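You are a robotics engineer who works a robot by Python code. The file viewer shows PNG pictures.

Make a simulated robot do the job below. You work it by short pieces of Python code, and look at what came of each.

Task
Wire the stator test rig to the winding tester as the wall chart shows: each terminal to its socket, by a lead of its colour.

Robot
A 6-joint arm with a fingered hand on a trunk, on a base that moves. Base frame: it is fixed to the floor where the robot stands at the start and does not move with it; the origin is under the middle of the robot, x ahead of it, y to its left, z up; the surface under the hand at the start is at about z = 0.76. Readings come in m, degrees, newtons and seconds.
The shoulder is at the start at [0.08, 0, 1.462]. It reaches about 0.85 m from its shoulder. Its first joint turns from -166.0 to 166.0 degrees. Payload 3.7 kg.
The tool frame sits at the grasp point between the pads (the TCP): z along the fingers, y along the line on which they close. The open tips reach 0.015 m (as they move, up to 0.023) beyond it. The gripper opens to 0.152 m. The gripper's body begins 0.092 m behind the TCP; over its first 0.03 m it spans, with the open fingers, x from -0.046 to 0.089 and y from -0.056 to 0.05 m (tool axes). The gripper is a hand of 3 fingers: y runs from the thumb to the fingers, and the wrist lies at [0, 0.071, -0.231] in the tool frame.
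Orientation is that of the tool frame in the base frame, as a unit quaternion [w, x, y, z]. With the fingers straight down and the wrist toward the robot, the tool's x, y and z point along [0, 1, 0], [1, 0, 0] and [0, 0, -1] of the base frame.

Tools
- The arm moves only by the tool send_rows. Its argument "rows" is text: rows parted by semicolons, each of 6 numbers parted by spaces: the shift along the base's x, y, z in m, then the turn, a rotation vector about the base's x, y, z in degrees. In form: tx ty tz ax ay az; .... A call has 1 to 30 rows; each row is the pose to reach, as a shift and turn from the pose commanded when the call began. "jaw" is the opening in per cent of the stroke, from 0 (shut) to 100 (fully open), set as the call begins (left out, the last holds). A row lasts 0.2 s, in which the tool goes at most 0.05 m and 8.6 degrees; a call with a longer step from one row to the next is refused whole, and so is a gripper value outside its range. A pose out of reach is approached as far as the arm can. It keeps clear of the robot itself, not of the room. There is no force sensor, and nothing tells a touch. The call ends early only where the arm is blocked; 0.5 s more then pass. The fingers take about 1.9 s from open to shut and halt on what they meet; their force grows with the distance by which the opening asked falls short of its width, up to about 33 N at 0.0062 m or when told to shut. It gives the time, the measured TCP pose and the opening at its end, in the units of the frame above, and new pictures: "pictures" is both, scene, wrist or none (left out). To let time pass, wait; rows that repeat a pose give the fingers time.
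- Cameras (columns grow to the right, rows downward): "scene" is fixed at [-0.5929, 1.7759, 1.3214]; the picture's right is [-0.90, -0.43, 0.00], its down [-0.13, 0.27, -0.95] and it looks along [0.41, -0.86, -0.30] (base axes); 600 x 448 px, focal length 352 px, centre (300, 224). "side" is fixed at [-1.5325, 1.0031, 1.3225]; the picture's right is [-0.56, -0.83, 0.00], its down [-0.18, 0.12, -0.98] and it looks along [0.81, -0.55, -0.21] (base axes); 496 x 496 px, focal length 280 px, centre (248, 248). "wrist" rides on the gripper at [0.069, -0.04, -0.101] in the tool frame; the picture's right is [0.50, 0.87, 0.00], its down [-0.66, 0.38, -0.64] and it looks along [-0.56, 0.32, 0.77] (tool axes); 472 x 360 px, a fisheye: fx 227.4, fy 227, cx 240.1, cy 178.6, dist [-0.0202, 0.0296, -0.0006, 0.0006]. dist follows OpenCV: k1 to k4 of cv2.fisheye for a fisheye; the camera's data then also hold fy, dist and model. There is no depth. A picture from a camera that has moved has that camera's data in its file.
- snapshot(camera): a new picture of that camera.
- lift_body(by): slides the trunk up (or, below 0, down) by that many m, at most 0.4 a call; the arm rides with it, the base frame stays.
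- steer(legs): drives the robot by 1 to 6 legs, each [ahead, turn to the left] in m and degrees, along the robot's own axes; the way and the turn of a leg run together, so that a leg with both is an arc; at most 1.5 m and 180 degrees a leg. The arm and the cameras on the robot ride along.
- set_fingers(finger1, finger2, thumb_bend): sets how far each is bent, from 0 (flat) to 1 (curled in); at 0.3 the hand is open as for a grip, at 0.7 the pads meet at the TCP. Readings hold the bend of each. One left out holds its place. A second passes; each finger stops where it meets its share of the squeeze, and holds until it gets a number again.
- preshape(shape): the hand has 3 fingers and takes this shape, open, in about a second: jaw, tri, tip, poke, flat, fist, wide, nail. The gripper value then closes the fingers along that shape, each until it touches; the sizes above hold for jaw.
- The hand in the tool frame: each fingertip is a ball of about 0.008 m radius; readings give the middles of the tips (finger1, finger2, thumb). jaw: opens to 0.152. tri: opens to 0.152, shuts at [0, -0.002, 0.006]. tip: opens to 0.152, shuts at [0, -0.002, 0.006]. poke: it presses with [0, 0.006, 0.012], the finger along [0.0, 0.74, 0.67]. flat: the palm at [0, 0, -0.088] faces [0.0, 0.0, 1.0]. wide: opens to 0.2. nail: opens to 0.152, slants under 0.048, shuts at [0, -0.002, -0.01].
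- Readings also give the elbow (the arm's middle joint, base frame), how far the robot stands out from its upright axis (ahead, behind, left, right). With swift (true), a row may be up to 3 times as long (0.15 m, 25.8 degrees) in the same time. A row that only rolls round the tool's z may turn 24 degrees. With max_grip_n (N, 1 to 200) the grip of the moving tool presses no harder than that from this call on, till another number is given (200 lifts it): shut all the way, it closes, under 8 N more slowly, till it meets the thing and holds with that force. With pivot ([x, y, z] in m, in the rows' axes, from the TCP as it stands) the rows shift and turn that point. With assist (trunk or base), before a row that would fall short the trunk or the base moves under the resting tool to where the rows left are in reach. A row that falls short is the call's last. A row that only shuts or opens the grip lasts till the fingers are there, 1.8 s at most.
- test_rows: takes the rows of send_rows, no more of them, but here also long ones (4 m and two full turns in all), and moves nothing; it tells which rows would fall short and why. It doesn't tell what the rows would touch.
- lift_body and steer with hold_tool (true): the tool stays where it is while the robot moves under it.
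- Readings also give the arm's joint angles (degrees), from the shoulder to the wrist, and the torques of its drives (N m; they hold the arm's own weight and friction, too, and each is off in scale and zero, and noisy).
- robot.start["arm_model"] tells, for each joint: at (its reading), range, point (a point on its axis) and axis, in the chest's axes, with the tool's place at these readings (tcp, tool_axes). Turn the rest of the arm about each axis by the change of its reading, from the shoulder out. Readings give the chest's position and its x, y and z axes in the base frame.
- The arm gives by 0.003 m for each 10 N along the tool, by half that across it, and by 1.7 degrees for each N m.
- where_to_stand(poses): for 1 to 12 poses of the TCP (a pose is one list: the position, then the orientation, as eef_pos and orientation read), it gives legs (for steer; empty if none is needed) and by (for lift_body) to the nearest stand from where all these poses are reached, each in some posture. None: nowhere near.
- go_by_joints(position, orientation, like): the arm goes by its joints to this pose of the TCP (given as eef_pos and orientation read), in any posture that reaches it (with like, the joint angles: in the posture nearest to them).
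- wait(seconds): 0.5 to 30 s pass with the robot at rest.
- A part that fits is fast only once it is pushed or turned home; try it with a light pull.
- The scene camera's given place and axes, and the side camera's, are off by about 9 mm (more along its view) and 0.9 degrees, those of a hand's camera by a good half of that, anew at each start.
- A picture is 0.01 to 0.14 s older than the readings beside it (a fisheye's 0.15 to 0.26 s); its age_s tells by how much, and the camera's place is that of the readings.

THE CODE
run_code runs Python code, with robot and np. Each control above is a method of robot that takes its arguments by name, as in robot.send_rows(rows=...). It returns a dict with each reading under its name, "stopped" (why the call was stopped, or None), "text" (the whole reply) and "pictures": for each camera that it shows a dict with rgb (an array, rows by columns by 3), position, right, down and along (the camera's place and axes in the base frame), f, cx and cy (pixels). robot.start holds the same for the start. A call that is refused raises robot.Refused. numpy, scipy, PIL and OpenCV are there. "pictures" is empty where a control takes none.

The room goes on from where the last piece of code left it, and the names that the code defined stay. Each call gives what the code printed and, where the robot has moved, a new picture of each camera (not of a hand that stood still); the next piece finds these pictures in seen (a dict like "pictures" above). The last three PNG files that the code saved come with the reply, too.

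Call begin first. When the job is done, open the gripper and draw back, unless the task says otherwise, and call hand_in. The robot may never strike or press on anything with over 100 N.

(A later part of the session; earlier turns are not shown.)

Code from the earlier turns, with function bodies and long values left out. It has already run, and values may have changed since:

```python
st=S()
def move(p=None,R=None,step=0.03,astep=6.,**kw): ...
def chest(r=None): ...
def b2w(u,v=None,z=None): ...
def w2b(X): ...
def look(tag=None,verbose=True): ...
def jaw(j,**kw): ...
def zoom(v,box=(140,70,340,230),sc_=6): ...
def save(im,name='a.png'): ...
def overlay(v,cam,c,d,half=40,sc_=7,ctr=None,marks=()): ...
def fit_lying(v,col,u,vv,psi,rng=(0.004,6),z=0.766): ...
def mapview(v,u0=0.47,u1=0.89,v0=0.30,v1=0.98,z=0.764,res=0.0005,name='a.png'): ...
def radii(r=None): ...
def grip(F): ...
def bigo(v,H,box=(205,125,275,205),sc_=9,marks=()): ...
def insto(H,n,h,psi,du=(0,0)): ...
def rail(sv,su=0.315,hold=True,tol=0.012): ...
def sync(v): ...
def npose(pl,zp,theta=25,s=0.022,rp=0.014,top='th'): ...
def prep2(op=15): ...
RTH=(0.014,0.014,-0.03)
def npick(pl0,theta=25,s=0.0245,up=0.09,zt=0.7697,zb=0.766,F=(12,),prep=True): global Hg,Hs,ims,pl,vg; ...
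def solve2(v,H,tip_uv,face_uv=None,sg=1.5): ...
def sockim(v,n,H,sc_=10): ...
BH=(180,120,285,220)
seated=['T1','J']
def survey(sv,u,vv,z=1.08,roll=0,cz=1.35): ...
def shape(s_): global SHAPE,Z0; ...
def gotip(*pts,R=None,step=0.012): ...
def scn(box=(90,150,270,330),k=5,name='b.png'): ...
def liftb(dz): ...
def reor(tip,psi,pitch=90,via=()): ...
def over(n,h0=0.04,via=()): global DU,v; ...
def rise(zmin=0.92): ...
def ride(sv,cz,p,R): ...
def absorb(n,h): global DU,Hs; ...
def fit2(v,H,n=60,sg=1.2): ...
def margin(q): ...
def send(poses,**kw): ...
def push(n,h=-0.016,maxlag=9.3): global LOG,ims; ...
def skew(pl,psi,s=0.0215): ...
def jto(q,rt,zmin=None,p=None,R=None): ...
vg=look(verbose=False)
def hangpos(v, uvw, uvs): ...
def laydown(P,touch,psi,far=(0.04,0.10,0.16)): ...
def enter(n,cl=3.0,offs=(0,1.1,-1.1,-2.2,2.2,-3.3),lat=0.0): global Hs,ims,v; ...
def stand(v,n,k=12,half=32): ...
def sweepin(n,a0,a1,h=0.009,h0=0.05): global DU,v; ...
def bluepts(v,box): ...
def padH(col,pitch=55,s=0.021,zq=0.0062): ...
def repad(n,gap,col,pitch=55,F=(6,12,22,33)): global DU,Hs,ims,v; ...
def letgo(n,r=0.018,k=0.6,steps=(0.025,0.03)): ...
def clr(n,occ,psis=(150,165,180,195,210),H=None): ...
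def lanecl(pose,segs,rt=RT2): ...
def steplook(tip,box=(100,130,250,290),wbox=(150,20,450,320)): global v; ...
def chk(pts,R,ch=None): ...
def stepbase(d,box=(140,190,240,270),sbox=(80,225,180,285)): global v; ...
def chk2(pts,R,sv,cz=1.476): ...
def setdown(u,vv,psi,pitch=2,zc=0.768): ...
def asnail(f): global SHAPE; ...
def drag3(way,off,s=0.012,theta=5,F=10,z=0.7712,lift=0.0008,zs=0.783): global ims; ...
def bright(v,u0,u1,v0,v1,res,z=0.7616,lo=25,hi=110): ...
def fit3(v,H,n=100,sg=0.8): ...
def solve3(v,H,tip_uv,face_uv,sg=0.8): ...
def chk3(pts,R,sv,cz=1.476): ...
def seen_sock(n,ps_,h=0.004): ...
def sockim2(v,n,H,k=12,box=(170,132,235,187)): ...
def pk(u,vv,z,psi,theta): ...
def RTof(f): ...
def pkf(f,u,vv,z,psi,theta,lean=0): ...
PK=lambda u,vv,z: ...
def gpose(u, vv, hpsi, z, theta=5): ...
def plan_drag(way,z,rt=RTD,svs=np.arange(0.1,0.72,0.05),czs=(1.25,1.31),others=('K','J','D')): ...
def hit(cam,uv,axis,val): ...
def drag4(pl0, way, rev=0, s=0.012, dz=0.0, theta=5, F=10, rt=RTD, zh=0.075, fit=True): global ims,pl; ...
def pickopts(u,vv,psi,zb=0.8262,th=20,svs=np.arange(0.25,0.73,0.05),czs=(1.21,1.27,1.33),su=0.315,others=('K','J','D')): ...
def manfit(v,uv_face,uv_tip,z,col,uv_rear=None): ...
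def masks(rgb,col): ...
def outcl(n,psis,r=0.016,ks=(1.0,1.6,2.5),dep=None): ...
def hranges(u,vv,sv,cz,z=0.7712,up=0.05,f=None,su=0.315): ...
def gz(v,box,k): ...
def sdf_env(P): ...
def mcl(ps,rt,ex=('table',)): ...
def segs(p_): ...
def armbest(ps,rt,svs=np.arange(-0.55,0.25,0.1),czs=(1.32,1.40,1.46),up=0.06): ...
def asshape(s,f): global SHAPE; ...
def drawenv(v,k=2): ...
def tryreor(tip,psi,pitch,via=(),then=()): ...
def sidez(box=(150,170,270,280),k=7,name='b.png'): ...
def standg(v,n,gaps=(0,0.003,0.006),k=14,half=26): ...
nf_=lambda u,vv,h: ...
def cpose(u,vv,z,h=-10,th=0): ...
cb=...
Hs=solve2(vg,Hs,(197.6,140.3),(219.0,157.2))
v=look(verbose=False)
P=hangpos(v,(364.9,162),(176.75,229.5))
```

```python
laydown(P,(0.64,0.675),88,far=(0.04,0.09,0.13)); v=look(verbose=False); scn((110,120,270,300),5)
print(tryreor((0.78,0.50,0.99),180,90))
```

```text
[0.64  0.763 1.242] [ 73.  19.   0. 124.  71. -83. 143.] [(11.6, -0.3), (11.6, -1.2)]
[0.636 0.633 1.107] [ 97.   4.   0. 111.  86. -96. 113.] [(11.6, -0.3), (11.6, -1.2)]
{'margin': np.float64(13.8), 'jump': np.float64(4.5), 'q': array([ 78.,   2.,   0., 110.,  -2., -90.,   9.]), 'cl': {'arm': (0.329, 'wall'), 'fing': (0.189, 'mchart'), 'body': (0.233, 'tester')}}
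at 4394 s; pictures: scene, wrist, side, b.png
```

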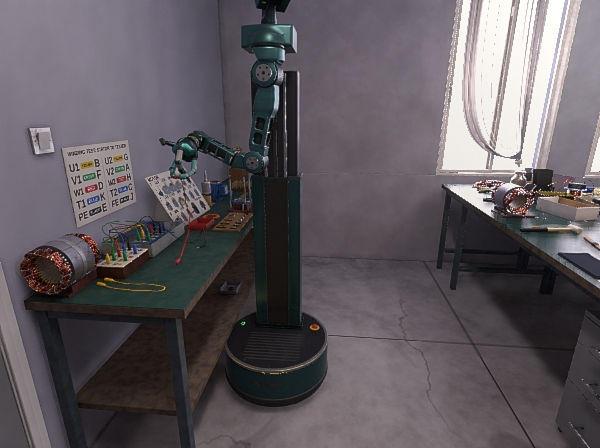

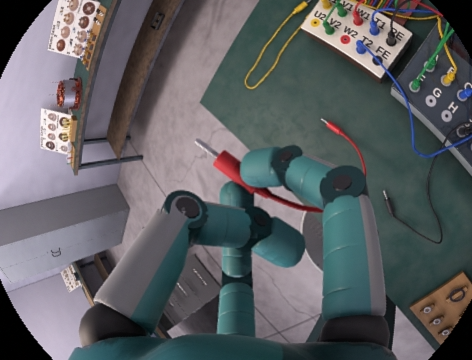

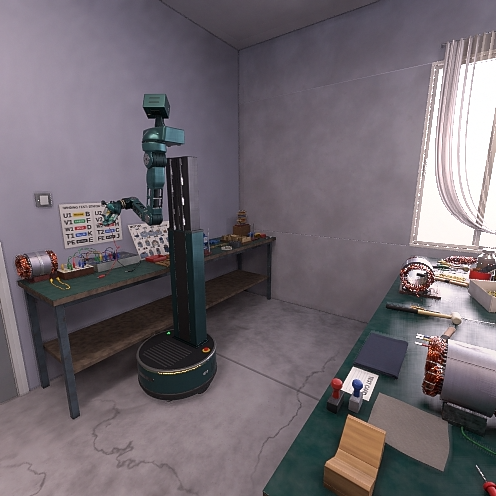

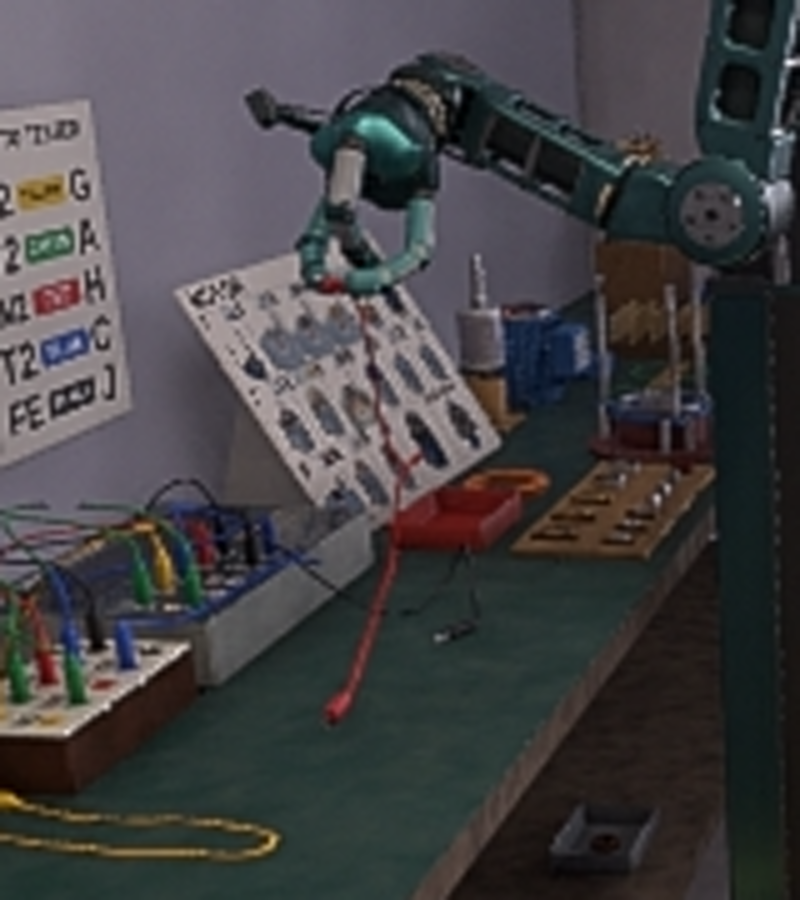

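```python
liftb(-0.07); print(tryreor((0.79,0.50,0.925),180,90)); reor((0.79,0.50,0.925),180); v=look(); scn((100,160,240,300),6); save(bigo(v,Hs,BH,7),'a.png')
clr('H',seated,(160,170,180,190))
```

```text
chest 1.406 [0.636 0.633 1.039] [(11.6, -0.3), (11.6, -1.2)]
{'margin': np.float64(13.6), 'jump': np.float64(4.5), 'q': array([ 78.,   3.,   0., 109.,  -2., -91.,   9.]), 'cl': {'arm': (0.27, 'table'), 'fing': (0.125, 'tester'), 'body': (0.173, 'tester')}}
[0.79  0.5   0.925] [ 78.   3.   0. 109.  -2. -91.   9.] [(11.6, -0.3), (11.6, -1.2)]
loc n=5 med px 0.03 true-cmd mm [-0.8 -0.8  1. ] deg [-0.22  0.04 -0.36] true-read [1.  0.4 1. ]
H 160 {'J': np.float64(11.9), 'F': np.float64(10.2)} {'tester': 9}
H 170 {'J': np.float64(6.5)} {'tester': 10}
H 180 {'J': np.float64(0.7)} {'tester': 11}
H 190 {'J': np.float64(-5.1), 'K': np.float64(9.8)} {'tester': 10}
at 4401 s; pictures: scene, wrist, side, b.png, a.png
```

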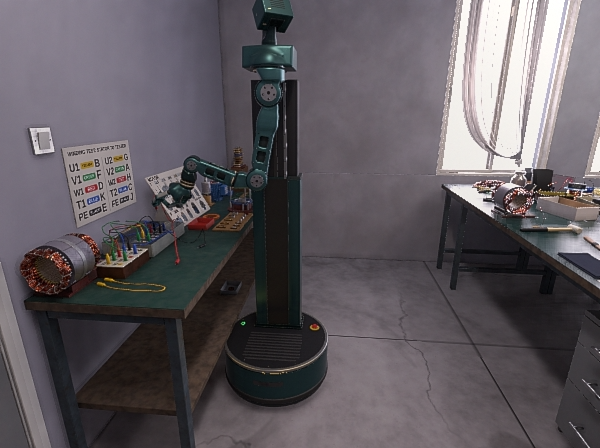

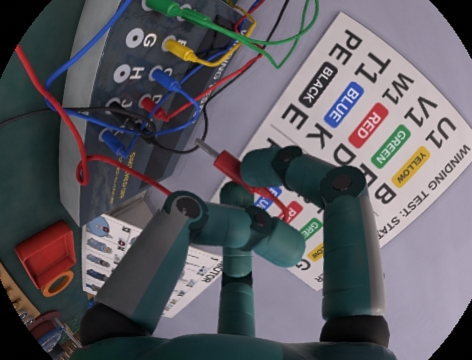

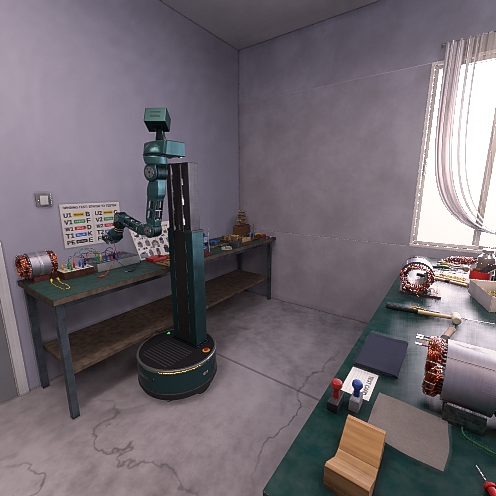

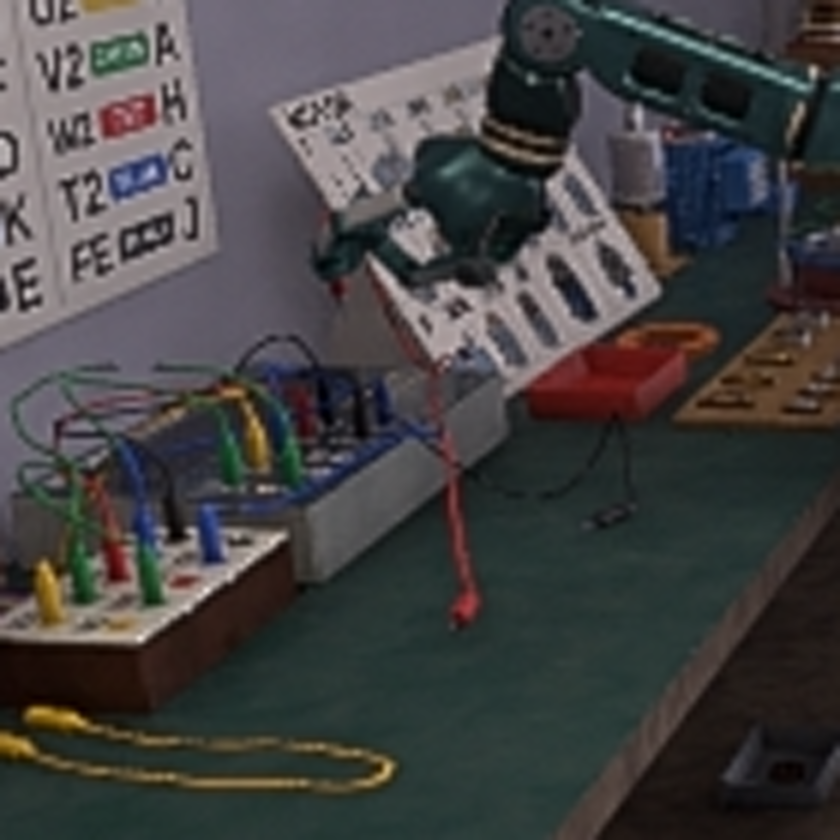

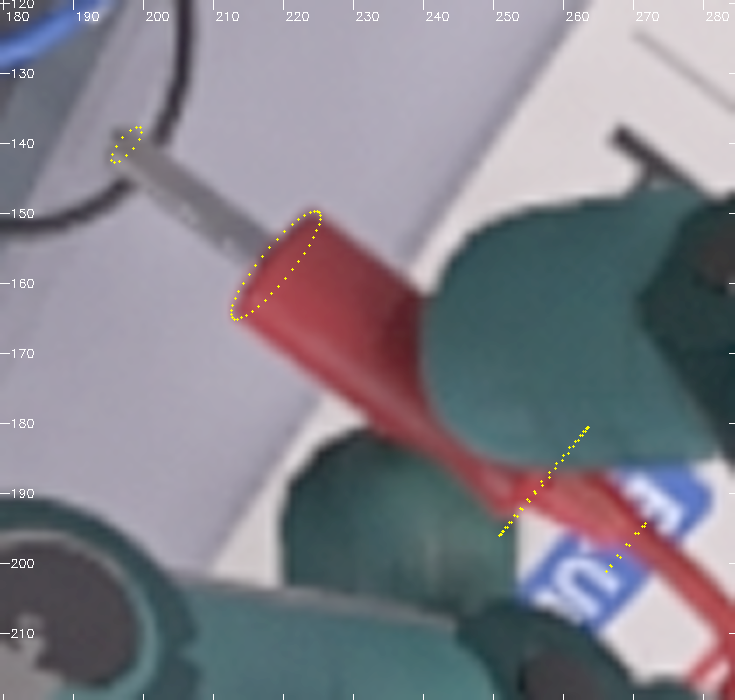

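```python
H2=fit2(v,Hs,n=100); save(bigo(v,H2,BH,7),'a.png'); H3=fit3(v,Hs); save(bigo(v,H3,BH,7),'b.png')
```

```text
held [-12.8  -0.   27.7  61.6  -1.3] 15 [(11.6, -0.3), (11.6, -1.2)]
prior [ 0.  -0.8] held [-12.8  -0.   27.6  62.1  -0.9] 15
at 4401 s; pictures: a.png, b.png
```

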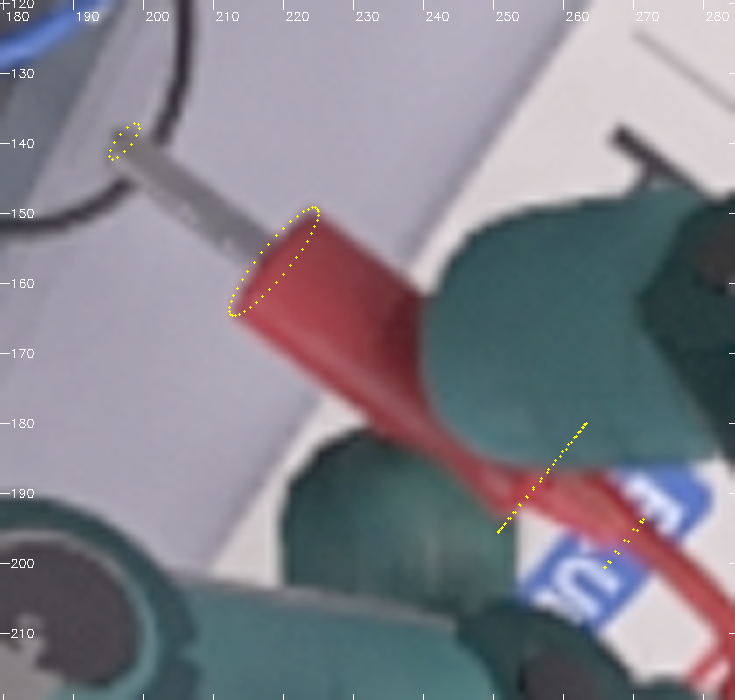

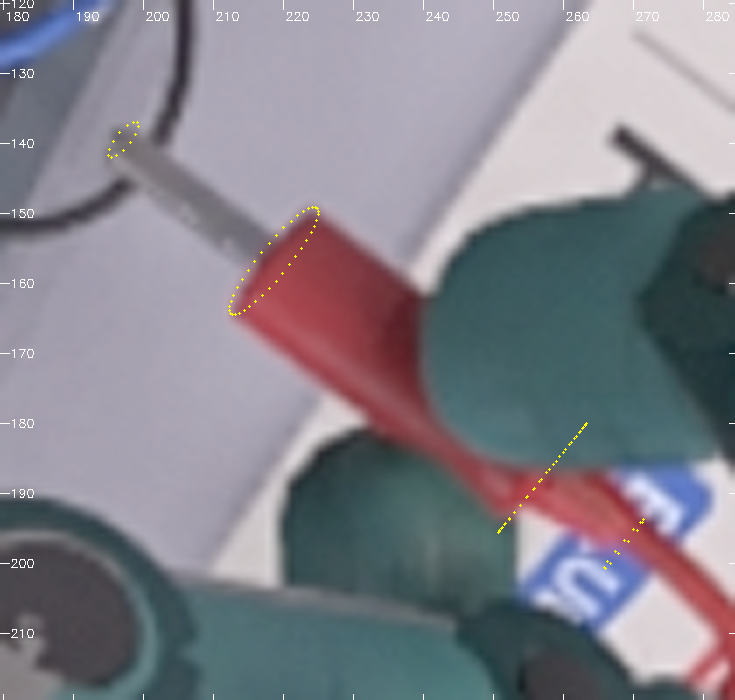

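```python
Hs=H2; PSI=163
for h in (0.02,0.0,-0.02): print(lanecl(insto(Hs,'H',h,PSI),cb,RTH))
over('H',0.05)
```

```text
[np.float64(44.2), np.float64(28.9), np.float64(33.0), np.float64(37.7), np.float64(27.1), np.float64(48.7)]
[np.float64(32.7), np.float64(10.0), np.float64(15.2), np.float64(21.6), np.float64(8.4), np.float64(34.3)]
[np.float64(28.1), np.float64(-8.5), np.float64(1.0), np.float64(6.3), np.float64(-6.6), np.float64(25.1)]
11 {'margin': np.float64(25.1), 'jump': np.float64(6.1), 'q': array([ 71.,   8.,   0.,  79., -12., -68.,  37.]), 'cl': {'arm': (0.195, 'tester'), 'fing': (0.018, 'tester'), 'body': (0.066, 'tester')}}
loc n=5 med px 0.04 true-cmd mm [-0.9 -0.6  0.4] deg [-0.18  0.37 -0.29] true-read [-0.6 -0.6  0.3]
[(11.6, -0.3), (11.6, -1.2), (-29.7, -39.6)]
loc n=4 med px 0.02 true-cmd mm [ 0.2 -0.4 -0.2] deg [-0.02 -0.22  0.28] true-read [-0.3 -0.6  1.5]
at 4406 s; pictures: scene, wrist, side, a.png
```

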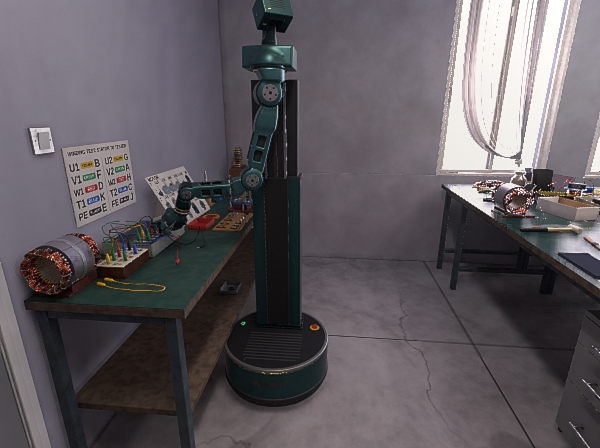

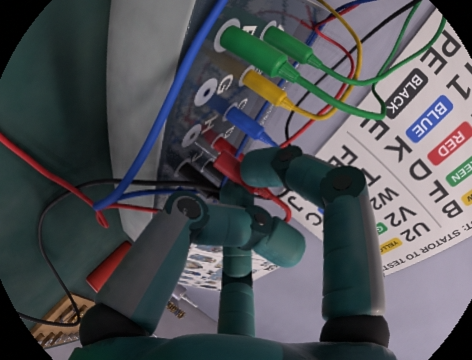

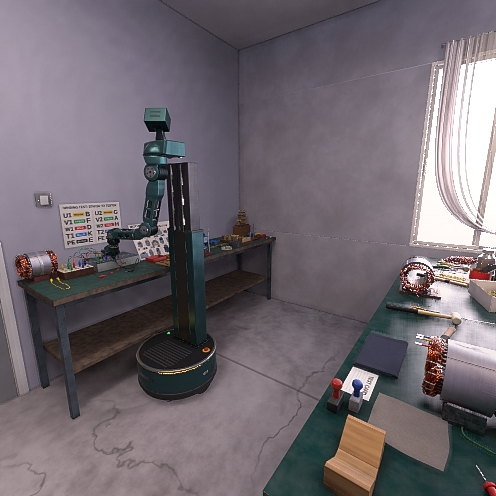

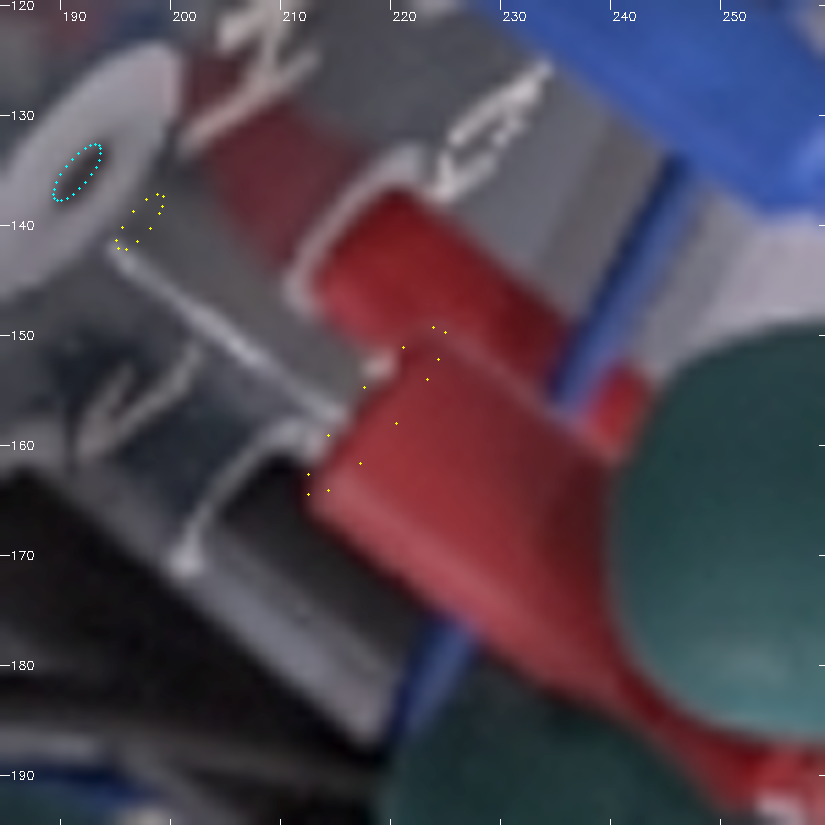

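```python
Hs=solve2(v,Hs,(196.2,140.8),(218.4,157.8)); move(*insto(Hs,'H',0.005,PSI),step=0.003); v=look(); save(sockim(v,'H',Hs,11),'b.png')
ok=enter('H',cl=3,offs=(1.1,2.2,0,-1.1,3.3,-2.2)); print(ok)
```

```text
held [-12.7  -0.   27.1  63.3  -1.6]
loc n=4 med px 0.08 true-cmd mm [ 0.4  0.  -0.4] deg [ 0.2  -0.12  0.13] true-read [-0.3 -0.4  0.5]
off 1.1 [1.2 0.5 3.7] 4 5.88
off 2.2 [-0.   0.3  0.5] 3 7.51
DU [ 0.00149399 -0.00161493]
absorbed [-12.9  -0.2  26.5  65.9   0.1]
-0.008 [ 1.7 -0.   1.5] 3 [6.5, -0.72, 3.03] [(11.6, -0.3), (11.6, -1.2), (-29.7, -39.6)]
-0.012 [0.9 0.6 0.9] 1 [7.23, -0.77, 3.66] [(11.6, -0.3), (11.6, -1.2), (-29.7, -39.6)]
[-12.9  -0.2  26.5  65.9   0.1] {'tester': 7}
True
at 4419 s; pictures: scene, wrist, side, b.png, a.png
```

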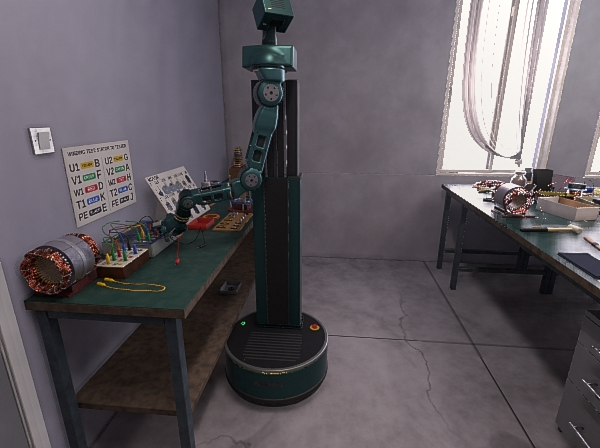

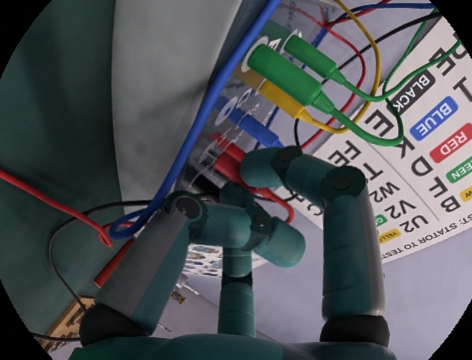

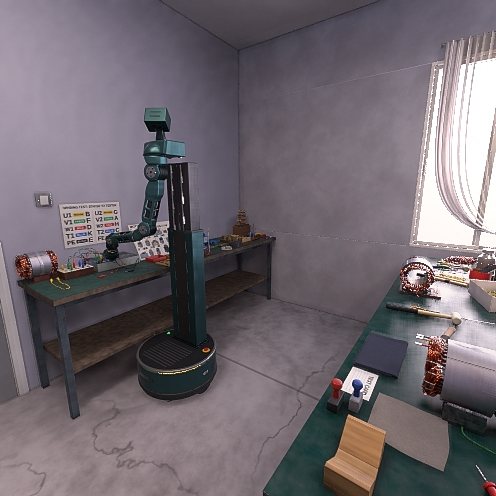

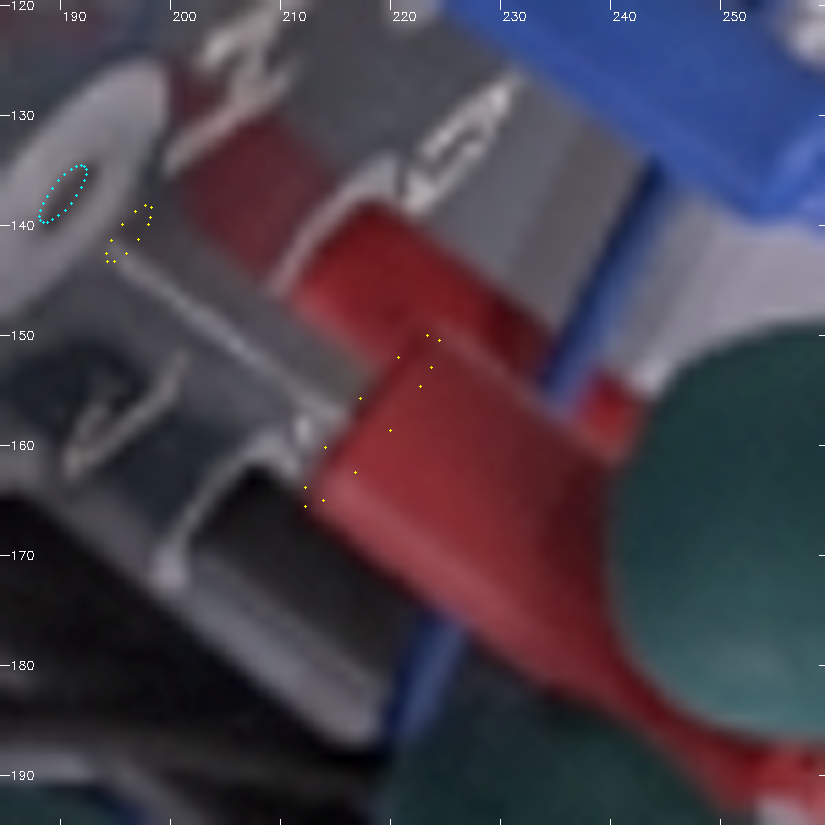

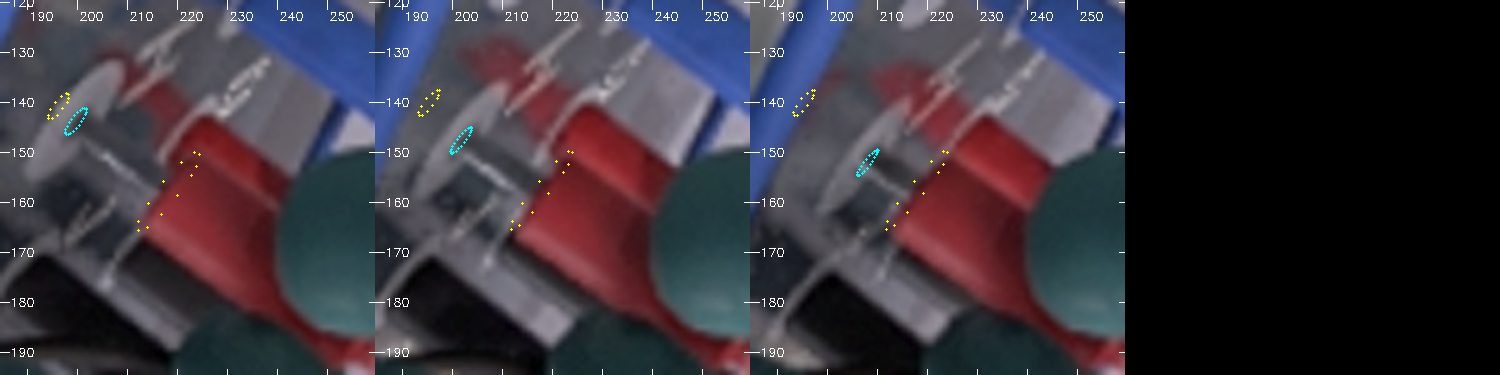

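```python
ok=push('H',h=-0.015); v=look(); save(standg(v,'H'),'b.png'); outcl('H',(PSI,),r=0.018,ks=(0.5,0.8,1.3))
```

```text
-0.0150 lag [0.8 1.9 3.5] depth -11.5 nf 1 tq 6.2 [(11.6, -0.3), (11.6, -1.2)]
-0.0170 lag [0.8 2.  5. ] depth -12.0 nf 1 tq 5.6 [(11.6, -0.3), (11.6, -1.2)]
-0.0190 lag [1.3 1.4 5.3] depth -13.7 nf 1 tq 4.8 [(11.6, -0.3), (12.2, -2.3)]
-0.0210 lag [1.2 1.4 4.9] depth -16.1 nf 0 tq 4.3 [(11.9, -2.5), (12.2, -2.3)]
-0.0230 lag [2.  2.  5.9] depth -17.1 nf 0 tq 4.4 [(11.9, -2.5), (12.2, -2.3)]
-0.0250 lag [0.3 1.4 5.2] depth -19.8 nf 0 tq 4.7 [(11.9, -2.5), (12.2, -2.3)]
-0.0265 lag [0.9 0.8 5.8] depth -20.7 nf 0 tq 4.0 [(11.9, -2.5), (12.2, -2.3)]
-0.0280 lag [0.9 0.7 7.2] depth -20.8 nf 0 tq 3.0 [(11.9, -2.5), (12.2, -2.3)]
click, bottomed
loc n=0  true-cmd mm [0.9 0.7 7.2] deg [-0.13 -0.58 -0.21] true-read [0. 0. 0.]
163 0.5 {'J': 10.5, 'F': 7.3}
163 0.8 {'J': 10.5, 'F': 7.3}
163 1.3 {'J': 10.5, 'F': 7.3}
at 4427 s; pictures: scene, wrist, side, a.png, b.png
```

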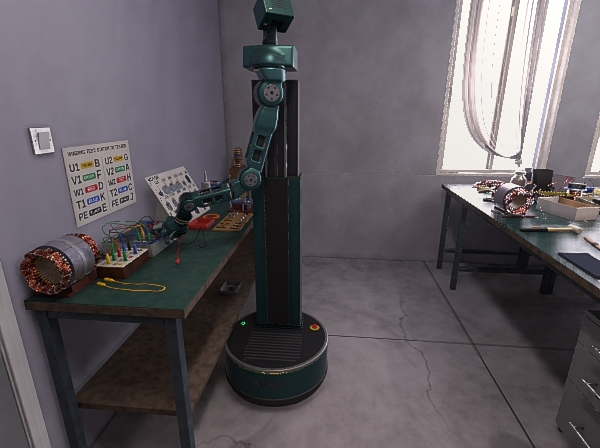

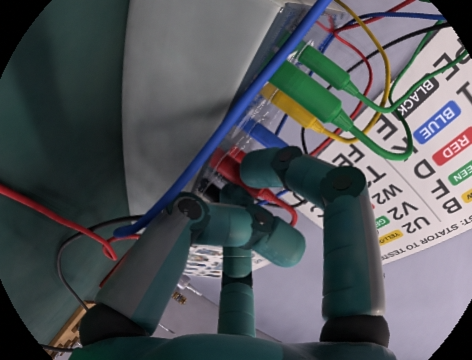

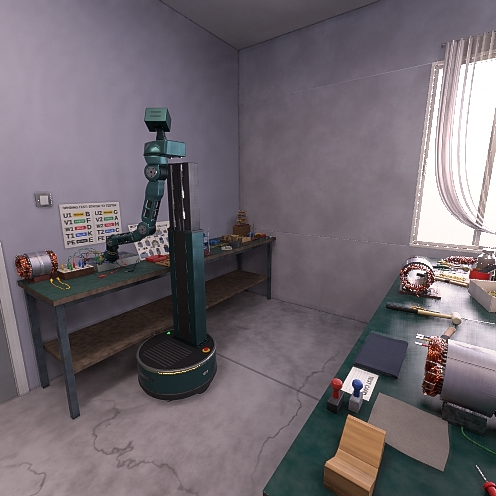

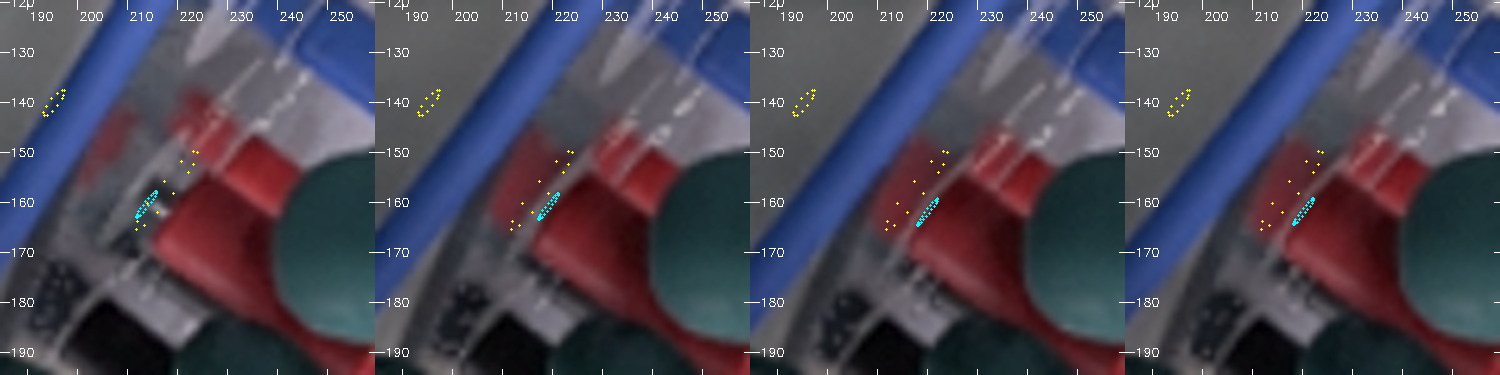

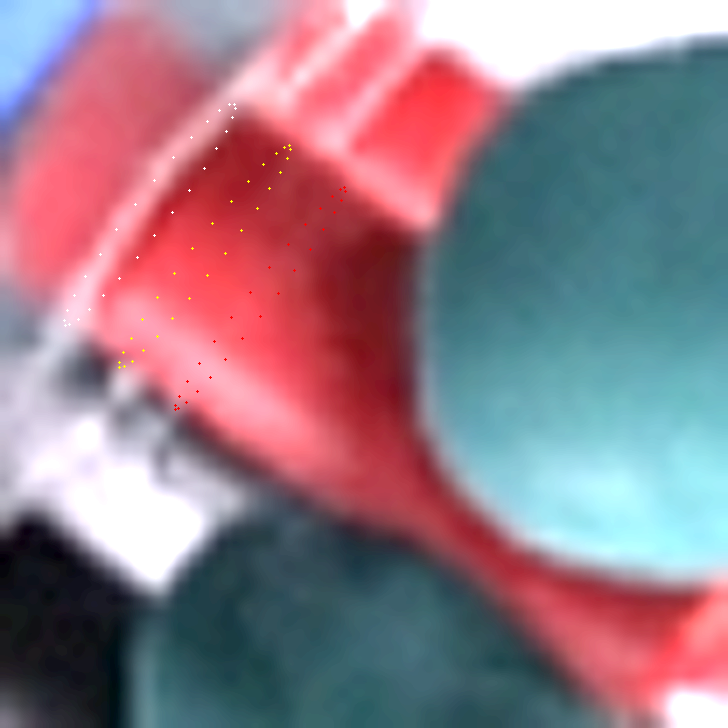

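```python
letgo('H',r=0.018,k=0.6,steps=(0.025,0.03)); v=look(); save(standg(v,'H'),'a.png'); print(w2b(st.p))
```

```text
loc n=0  true-cmd mm [ 1.8  0.5 -0.2] deg [-0.2   0.13 -0.21] true-read [0. 0. 0.]
[0.73811705 0.51541257 0.85077296]
at 4436 s; pictures: scene, wrist, side, b.png, a.png
```

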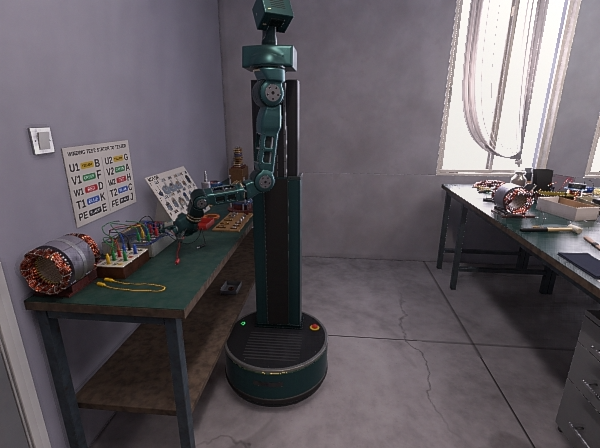

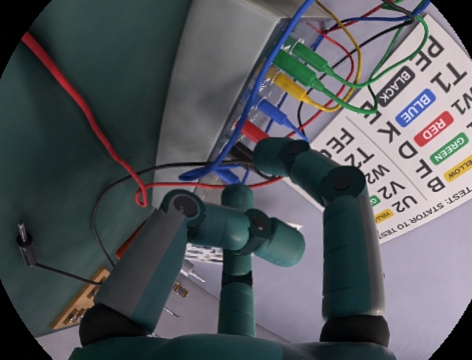

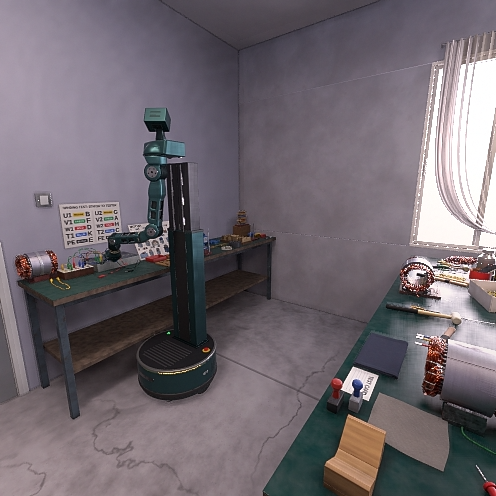

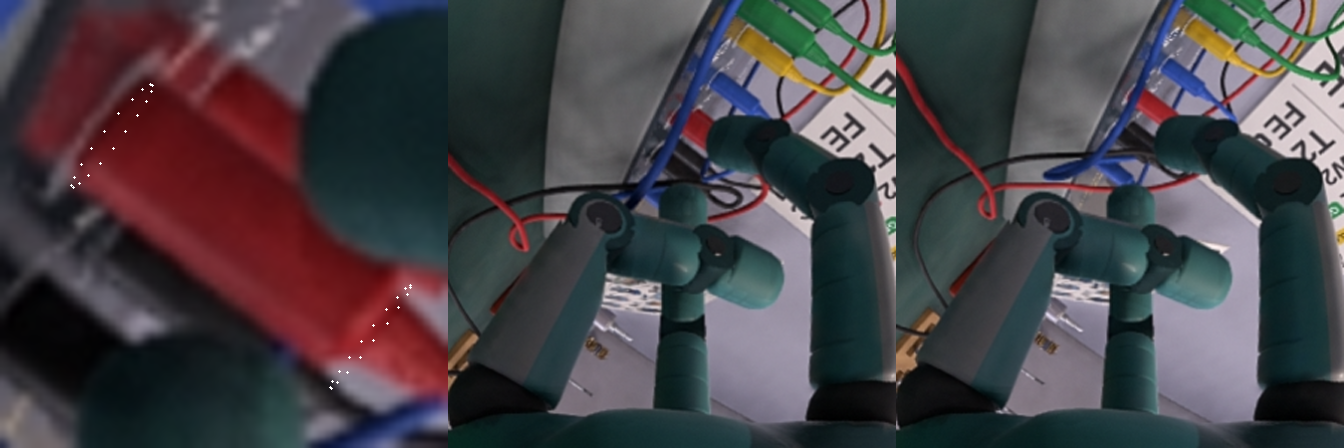

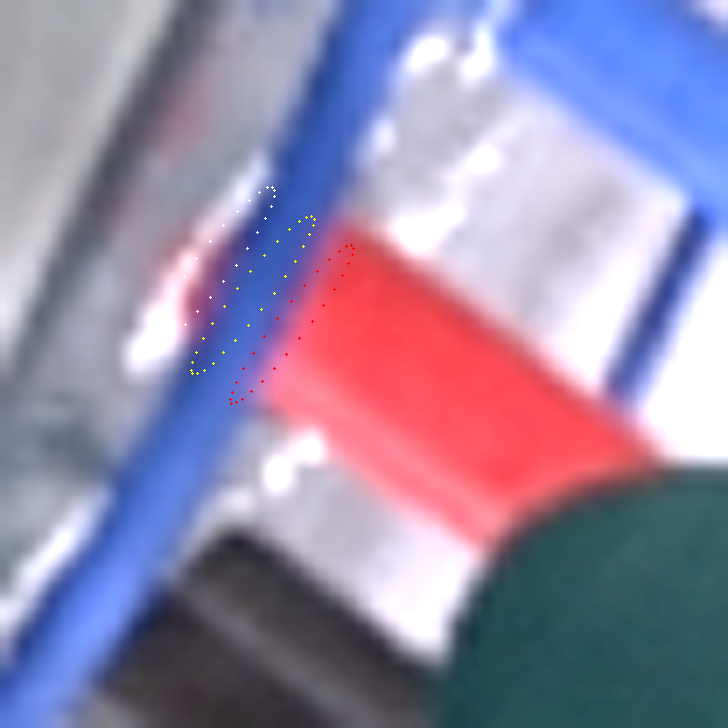

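```python
move(st.p+b2w([-0.02,0.012,0.03]),step=0.008); v=look(verbose=False); ims=[v['rgb'] if 'rgb' in v else zoom(v,(0,0,472,360),1)]
rise(0.97); shape('jaw'); jaw(100); vo=survey(0.42,0.70,0.57,1.08,0,1.35)
mapview(vo,0.52,0.90,0.30,0.80,res=0.0006,name='a.png')
pl=fit_lying(vo,'red',0.64,0.66,85,rng=(0.015,15)); print(pl['b'],pl['psi'],pl['score']); save(overlay(vo,vo['cam'],pl['c'],pl['d'],40,6),'b.png')
```

```text
loc n=8 med px 0.05 true-cmd mm [-0.5 -1.5 -0.1] deg [-0.35 -0.16  0.13] true-read [-0.7 -0.6 -0.1]
[0.65260957 0.65027737 0.766     ] 102.18645074813958 38.81647872924805
at 4453 s; pictures: scene, wrist, side, a.png, b.png
```

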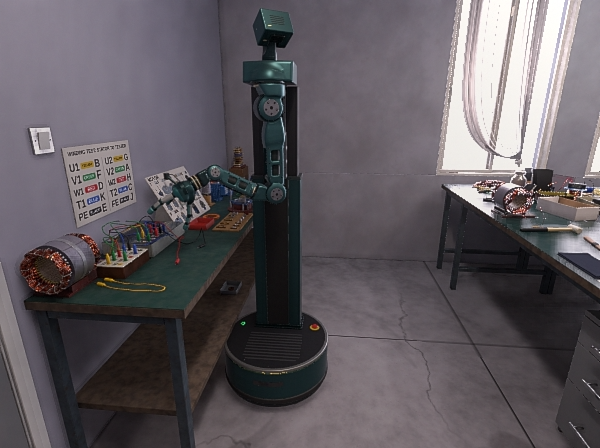

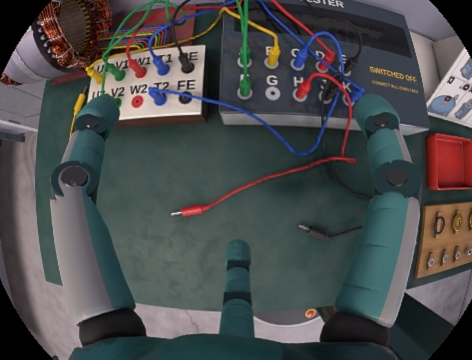

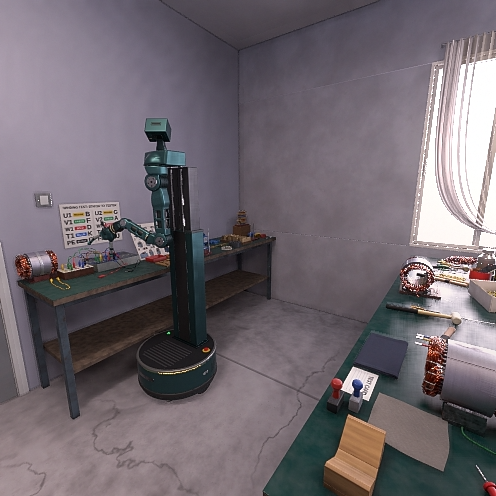

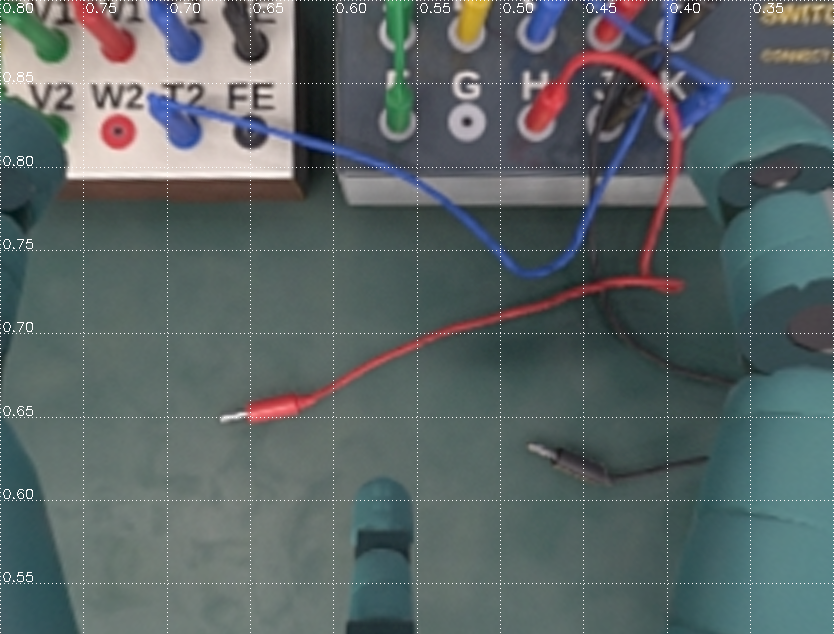

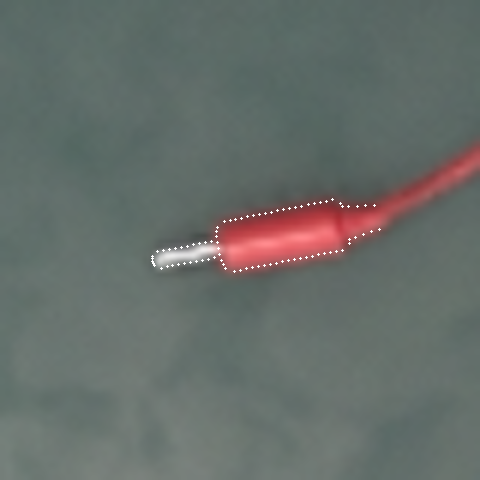

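```python
pl=fit_lying(vo,'red',pl['b'][0],pl['b'][1],100,rng=(0.003,4)); print(pl['b'],pl['psi'],pl['score'])
cs=[((0.660,0.612,0.766),(0.683,0.575,0.775),0.0016),((0.683,0.575,0.775),(0.703,0.53,0.79),0.0016)]
print([asnail(lambda: lanecl(npose(pl,z,21,0.021),cs)) for z in (0.7697,0.78,0.79)]); print(hranges(pl['b'][0],pl['b'][1],0.42,1.35,f=nf_,up=0.1))
prep2(); ride(0.42,1.35,*npose(pl,0.89,21,0.021)); npick(pl,theta=21,s=0.022,up=0.10,zt=0.7697); print(Hs['x'].round(1))
```

```text
[0.65259993 0.65027825 0.766     ] 102.19557181912322 38.81638717651367
[[np.float64(10.3), np.float64(23.5)], [np.float64(15.8), np.float64(29.3)], [np.float64(21.9), np.float64(36.4)]]
[(-55, 25), (40, 120)]
{'margin': np.float64(17.4), 'jump': np.float64(4.3), 'q': array([ 79.,  16.,   0.,  64.,  61., -86.,  81.]), 'cl': {'arm': (0.109, 'tester'), 'fing': (0.002, 'table'), 'body': (0.068, 'rig')}}
plug [0.6538 0.6507 0.766 ] 100.2 27 nf 0
offset [0.3 0.  1.7] plug [0.6531 0.6512 0.766 ] 99.9 26
lag 0.5 torque -1.2
 close 8 [(16.7, -9.1), (17.2, -9.4)]
 close 10 [(14.3, -8.4), (14.6, -10.3)]
on table [-4.2  0.2 21.9 69.  -0.6] 27
[(7.4, -11.6), (6.5, -10.7), (-28.7, -40.3)]
held [-13.2   0.   22.4  67.3   0.6] 12 [(7.4, -11.6), (6.5, -10.7)]
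[-13.2   0.   22.4  67.3   0.6]
at 4484 s; pictures: scene, wrist, side, b.png, a.png
```

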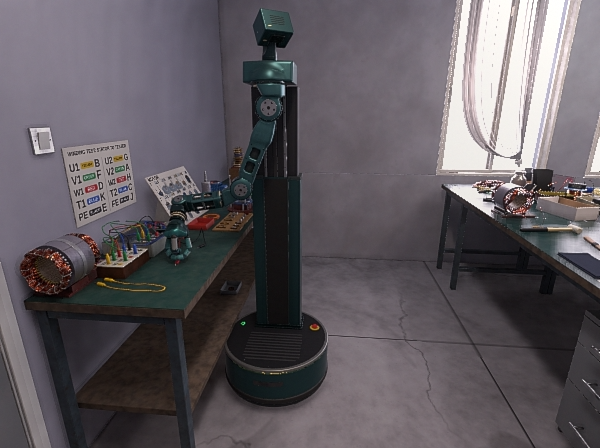

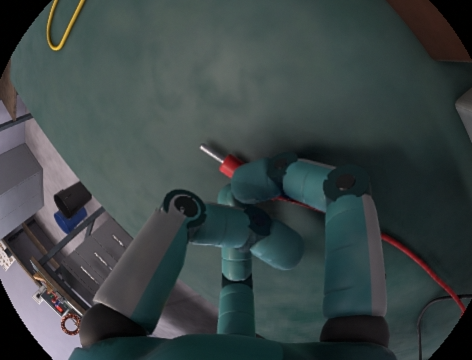

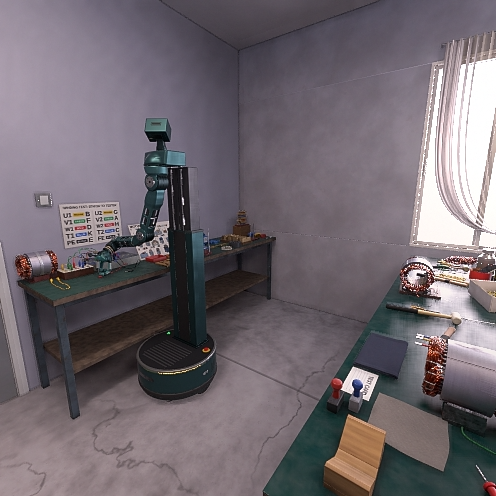

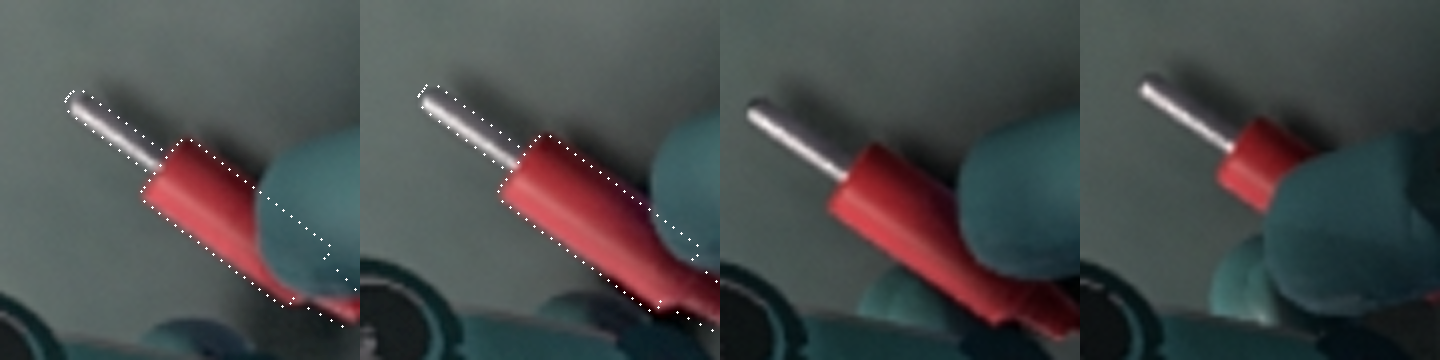

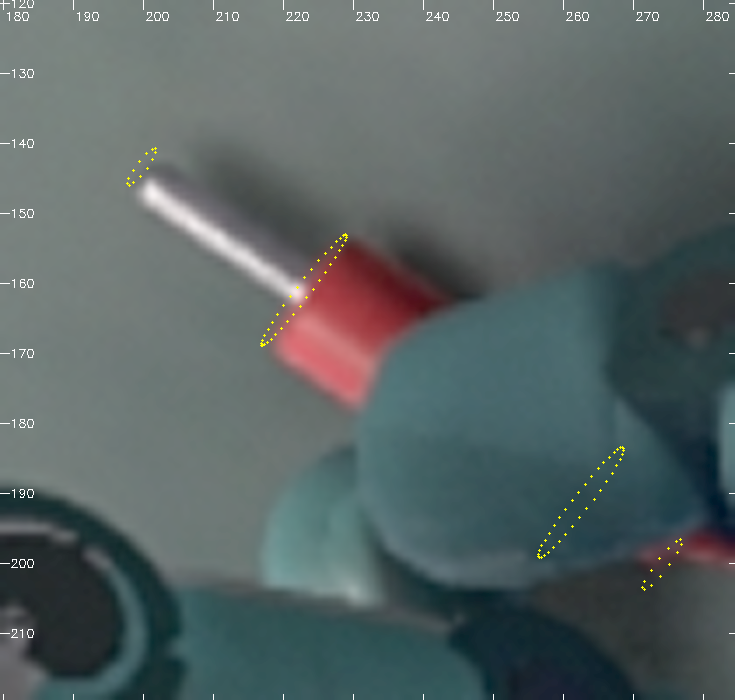

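```python
move(st.p+[0,0,0.03],step=0.008); grip(200); prep2(); move(*npose(pl,0.87,21,0.021),step=0.015); v=look(); sync(v)
pl=fit_lying(v,'red',pl['b'][0],pl['b'][1],pl['psi'],rng=(0.006,8)); print(pl['b'],pl['psi'],pl['score']); save(overlay(v,v['cam'],pl['c'],pl['d'],45,5),'a.png')
```

```text
loc n=0  true-cmd mm [ 1.  -0.4 -0.6] deg [0.02 0.04 0.38] true-read [0. 0. 0.]
[0.65345572 0.65066234 0.766     ] 103.36578343325158 36.374000549316406
at 4494 s; pictures: scene, wrist, side, a.png
```

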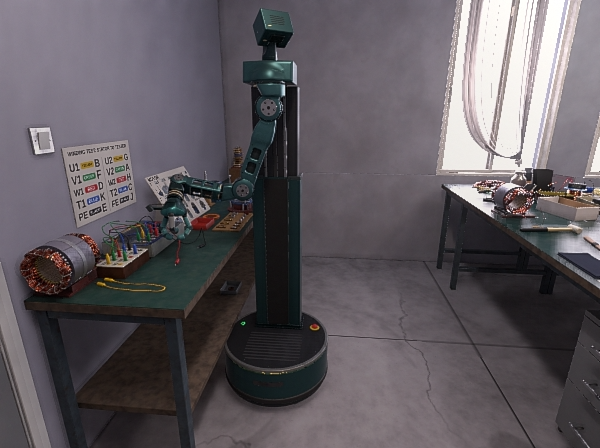

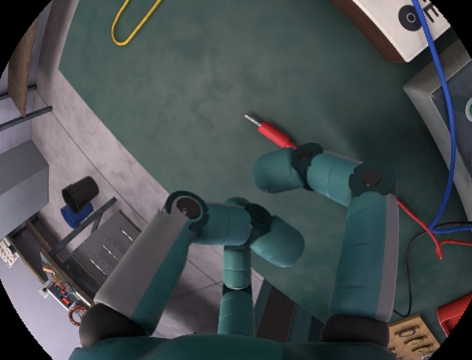

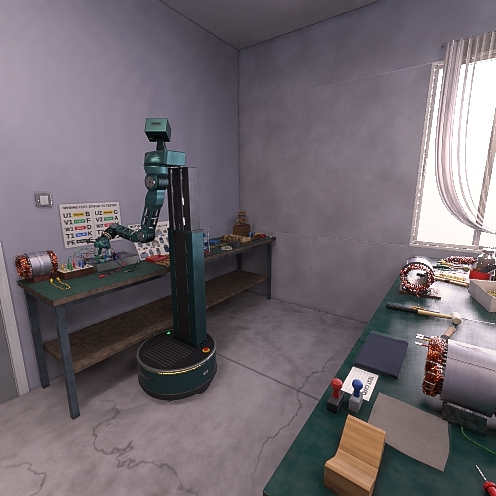

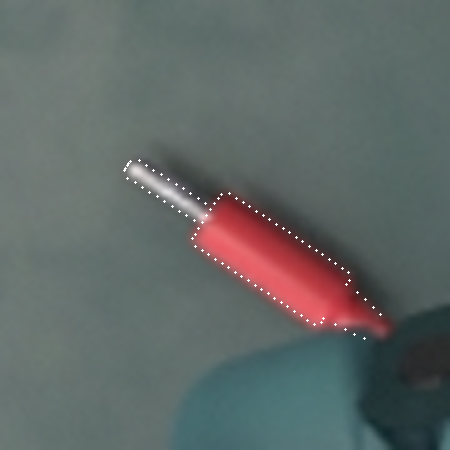

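```python
print(radii()); npick(pl,theta=21,s=0.022,up=0.08,zt=0.7692); print(Hs['x'].round(1))
```

```text
[(20.1, -9.6), (18.9, -10.6), (-29.1, -40.2)]
{'margin': np.float64(18.6), 'jump': np.float64(4.4), 'q': array([ 79.,  17.,   0.,  63.,  61., -87.,  80.]), 'cl': {'arm': (0.107, 'tester'), 'fing': (0.002, 'table'), 'body': (0.067, 'rig')}}
plug [0.6521 0.6512 0.766 ] 100.7 28 nf 0
offset [ 0.2 -1.1 -0.4] plug [0.6533 0.6512 0.766 ] 99.5 27
lag 0.6 torque -1.4
 close 8 [(18.1, -8.1), (16.4, -9.6)]
 close 10 [(15.4, -8.2), (13.8, -8.1)]
 close 12 [(14.1, -6.2), (12.9, -5.2)]
on table [-4.   1.8 22.8 69.  -0.9] 28
[(12.2, -1.1), (11.1, -0.8), (-28.8, -40.0)]
held [-11.6   0.   27.8  61.2   1.3] 19 [(12.2, -1.1), (11.1, -0.8)]
[-11.6   0.   27.8  61.2   1.3]
at 4517 s; pictures: scene, wrist, side, b.png, a.png
```

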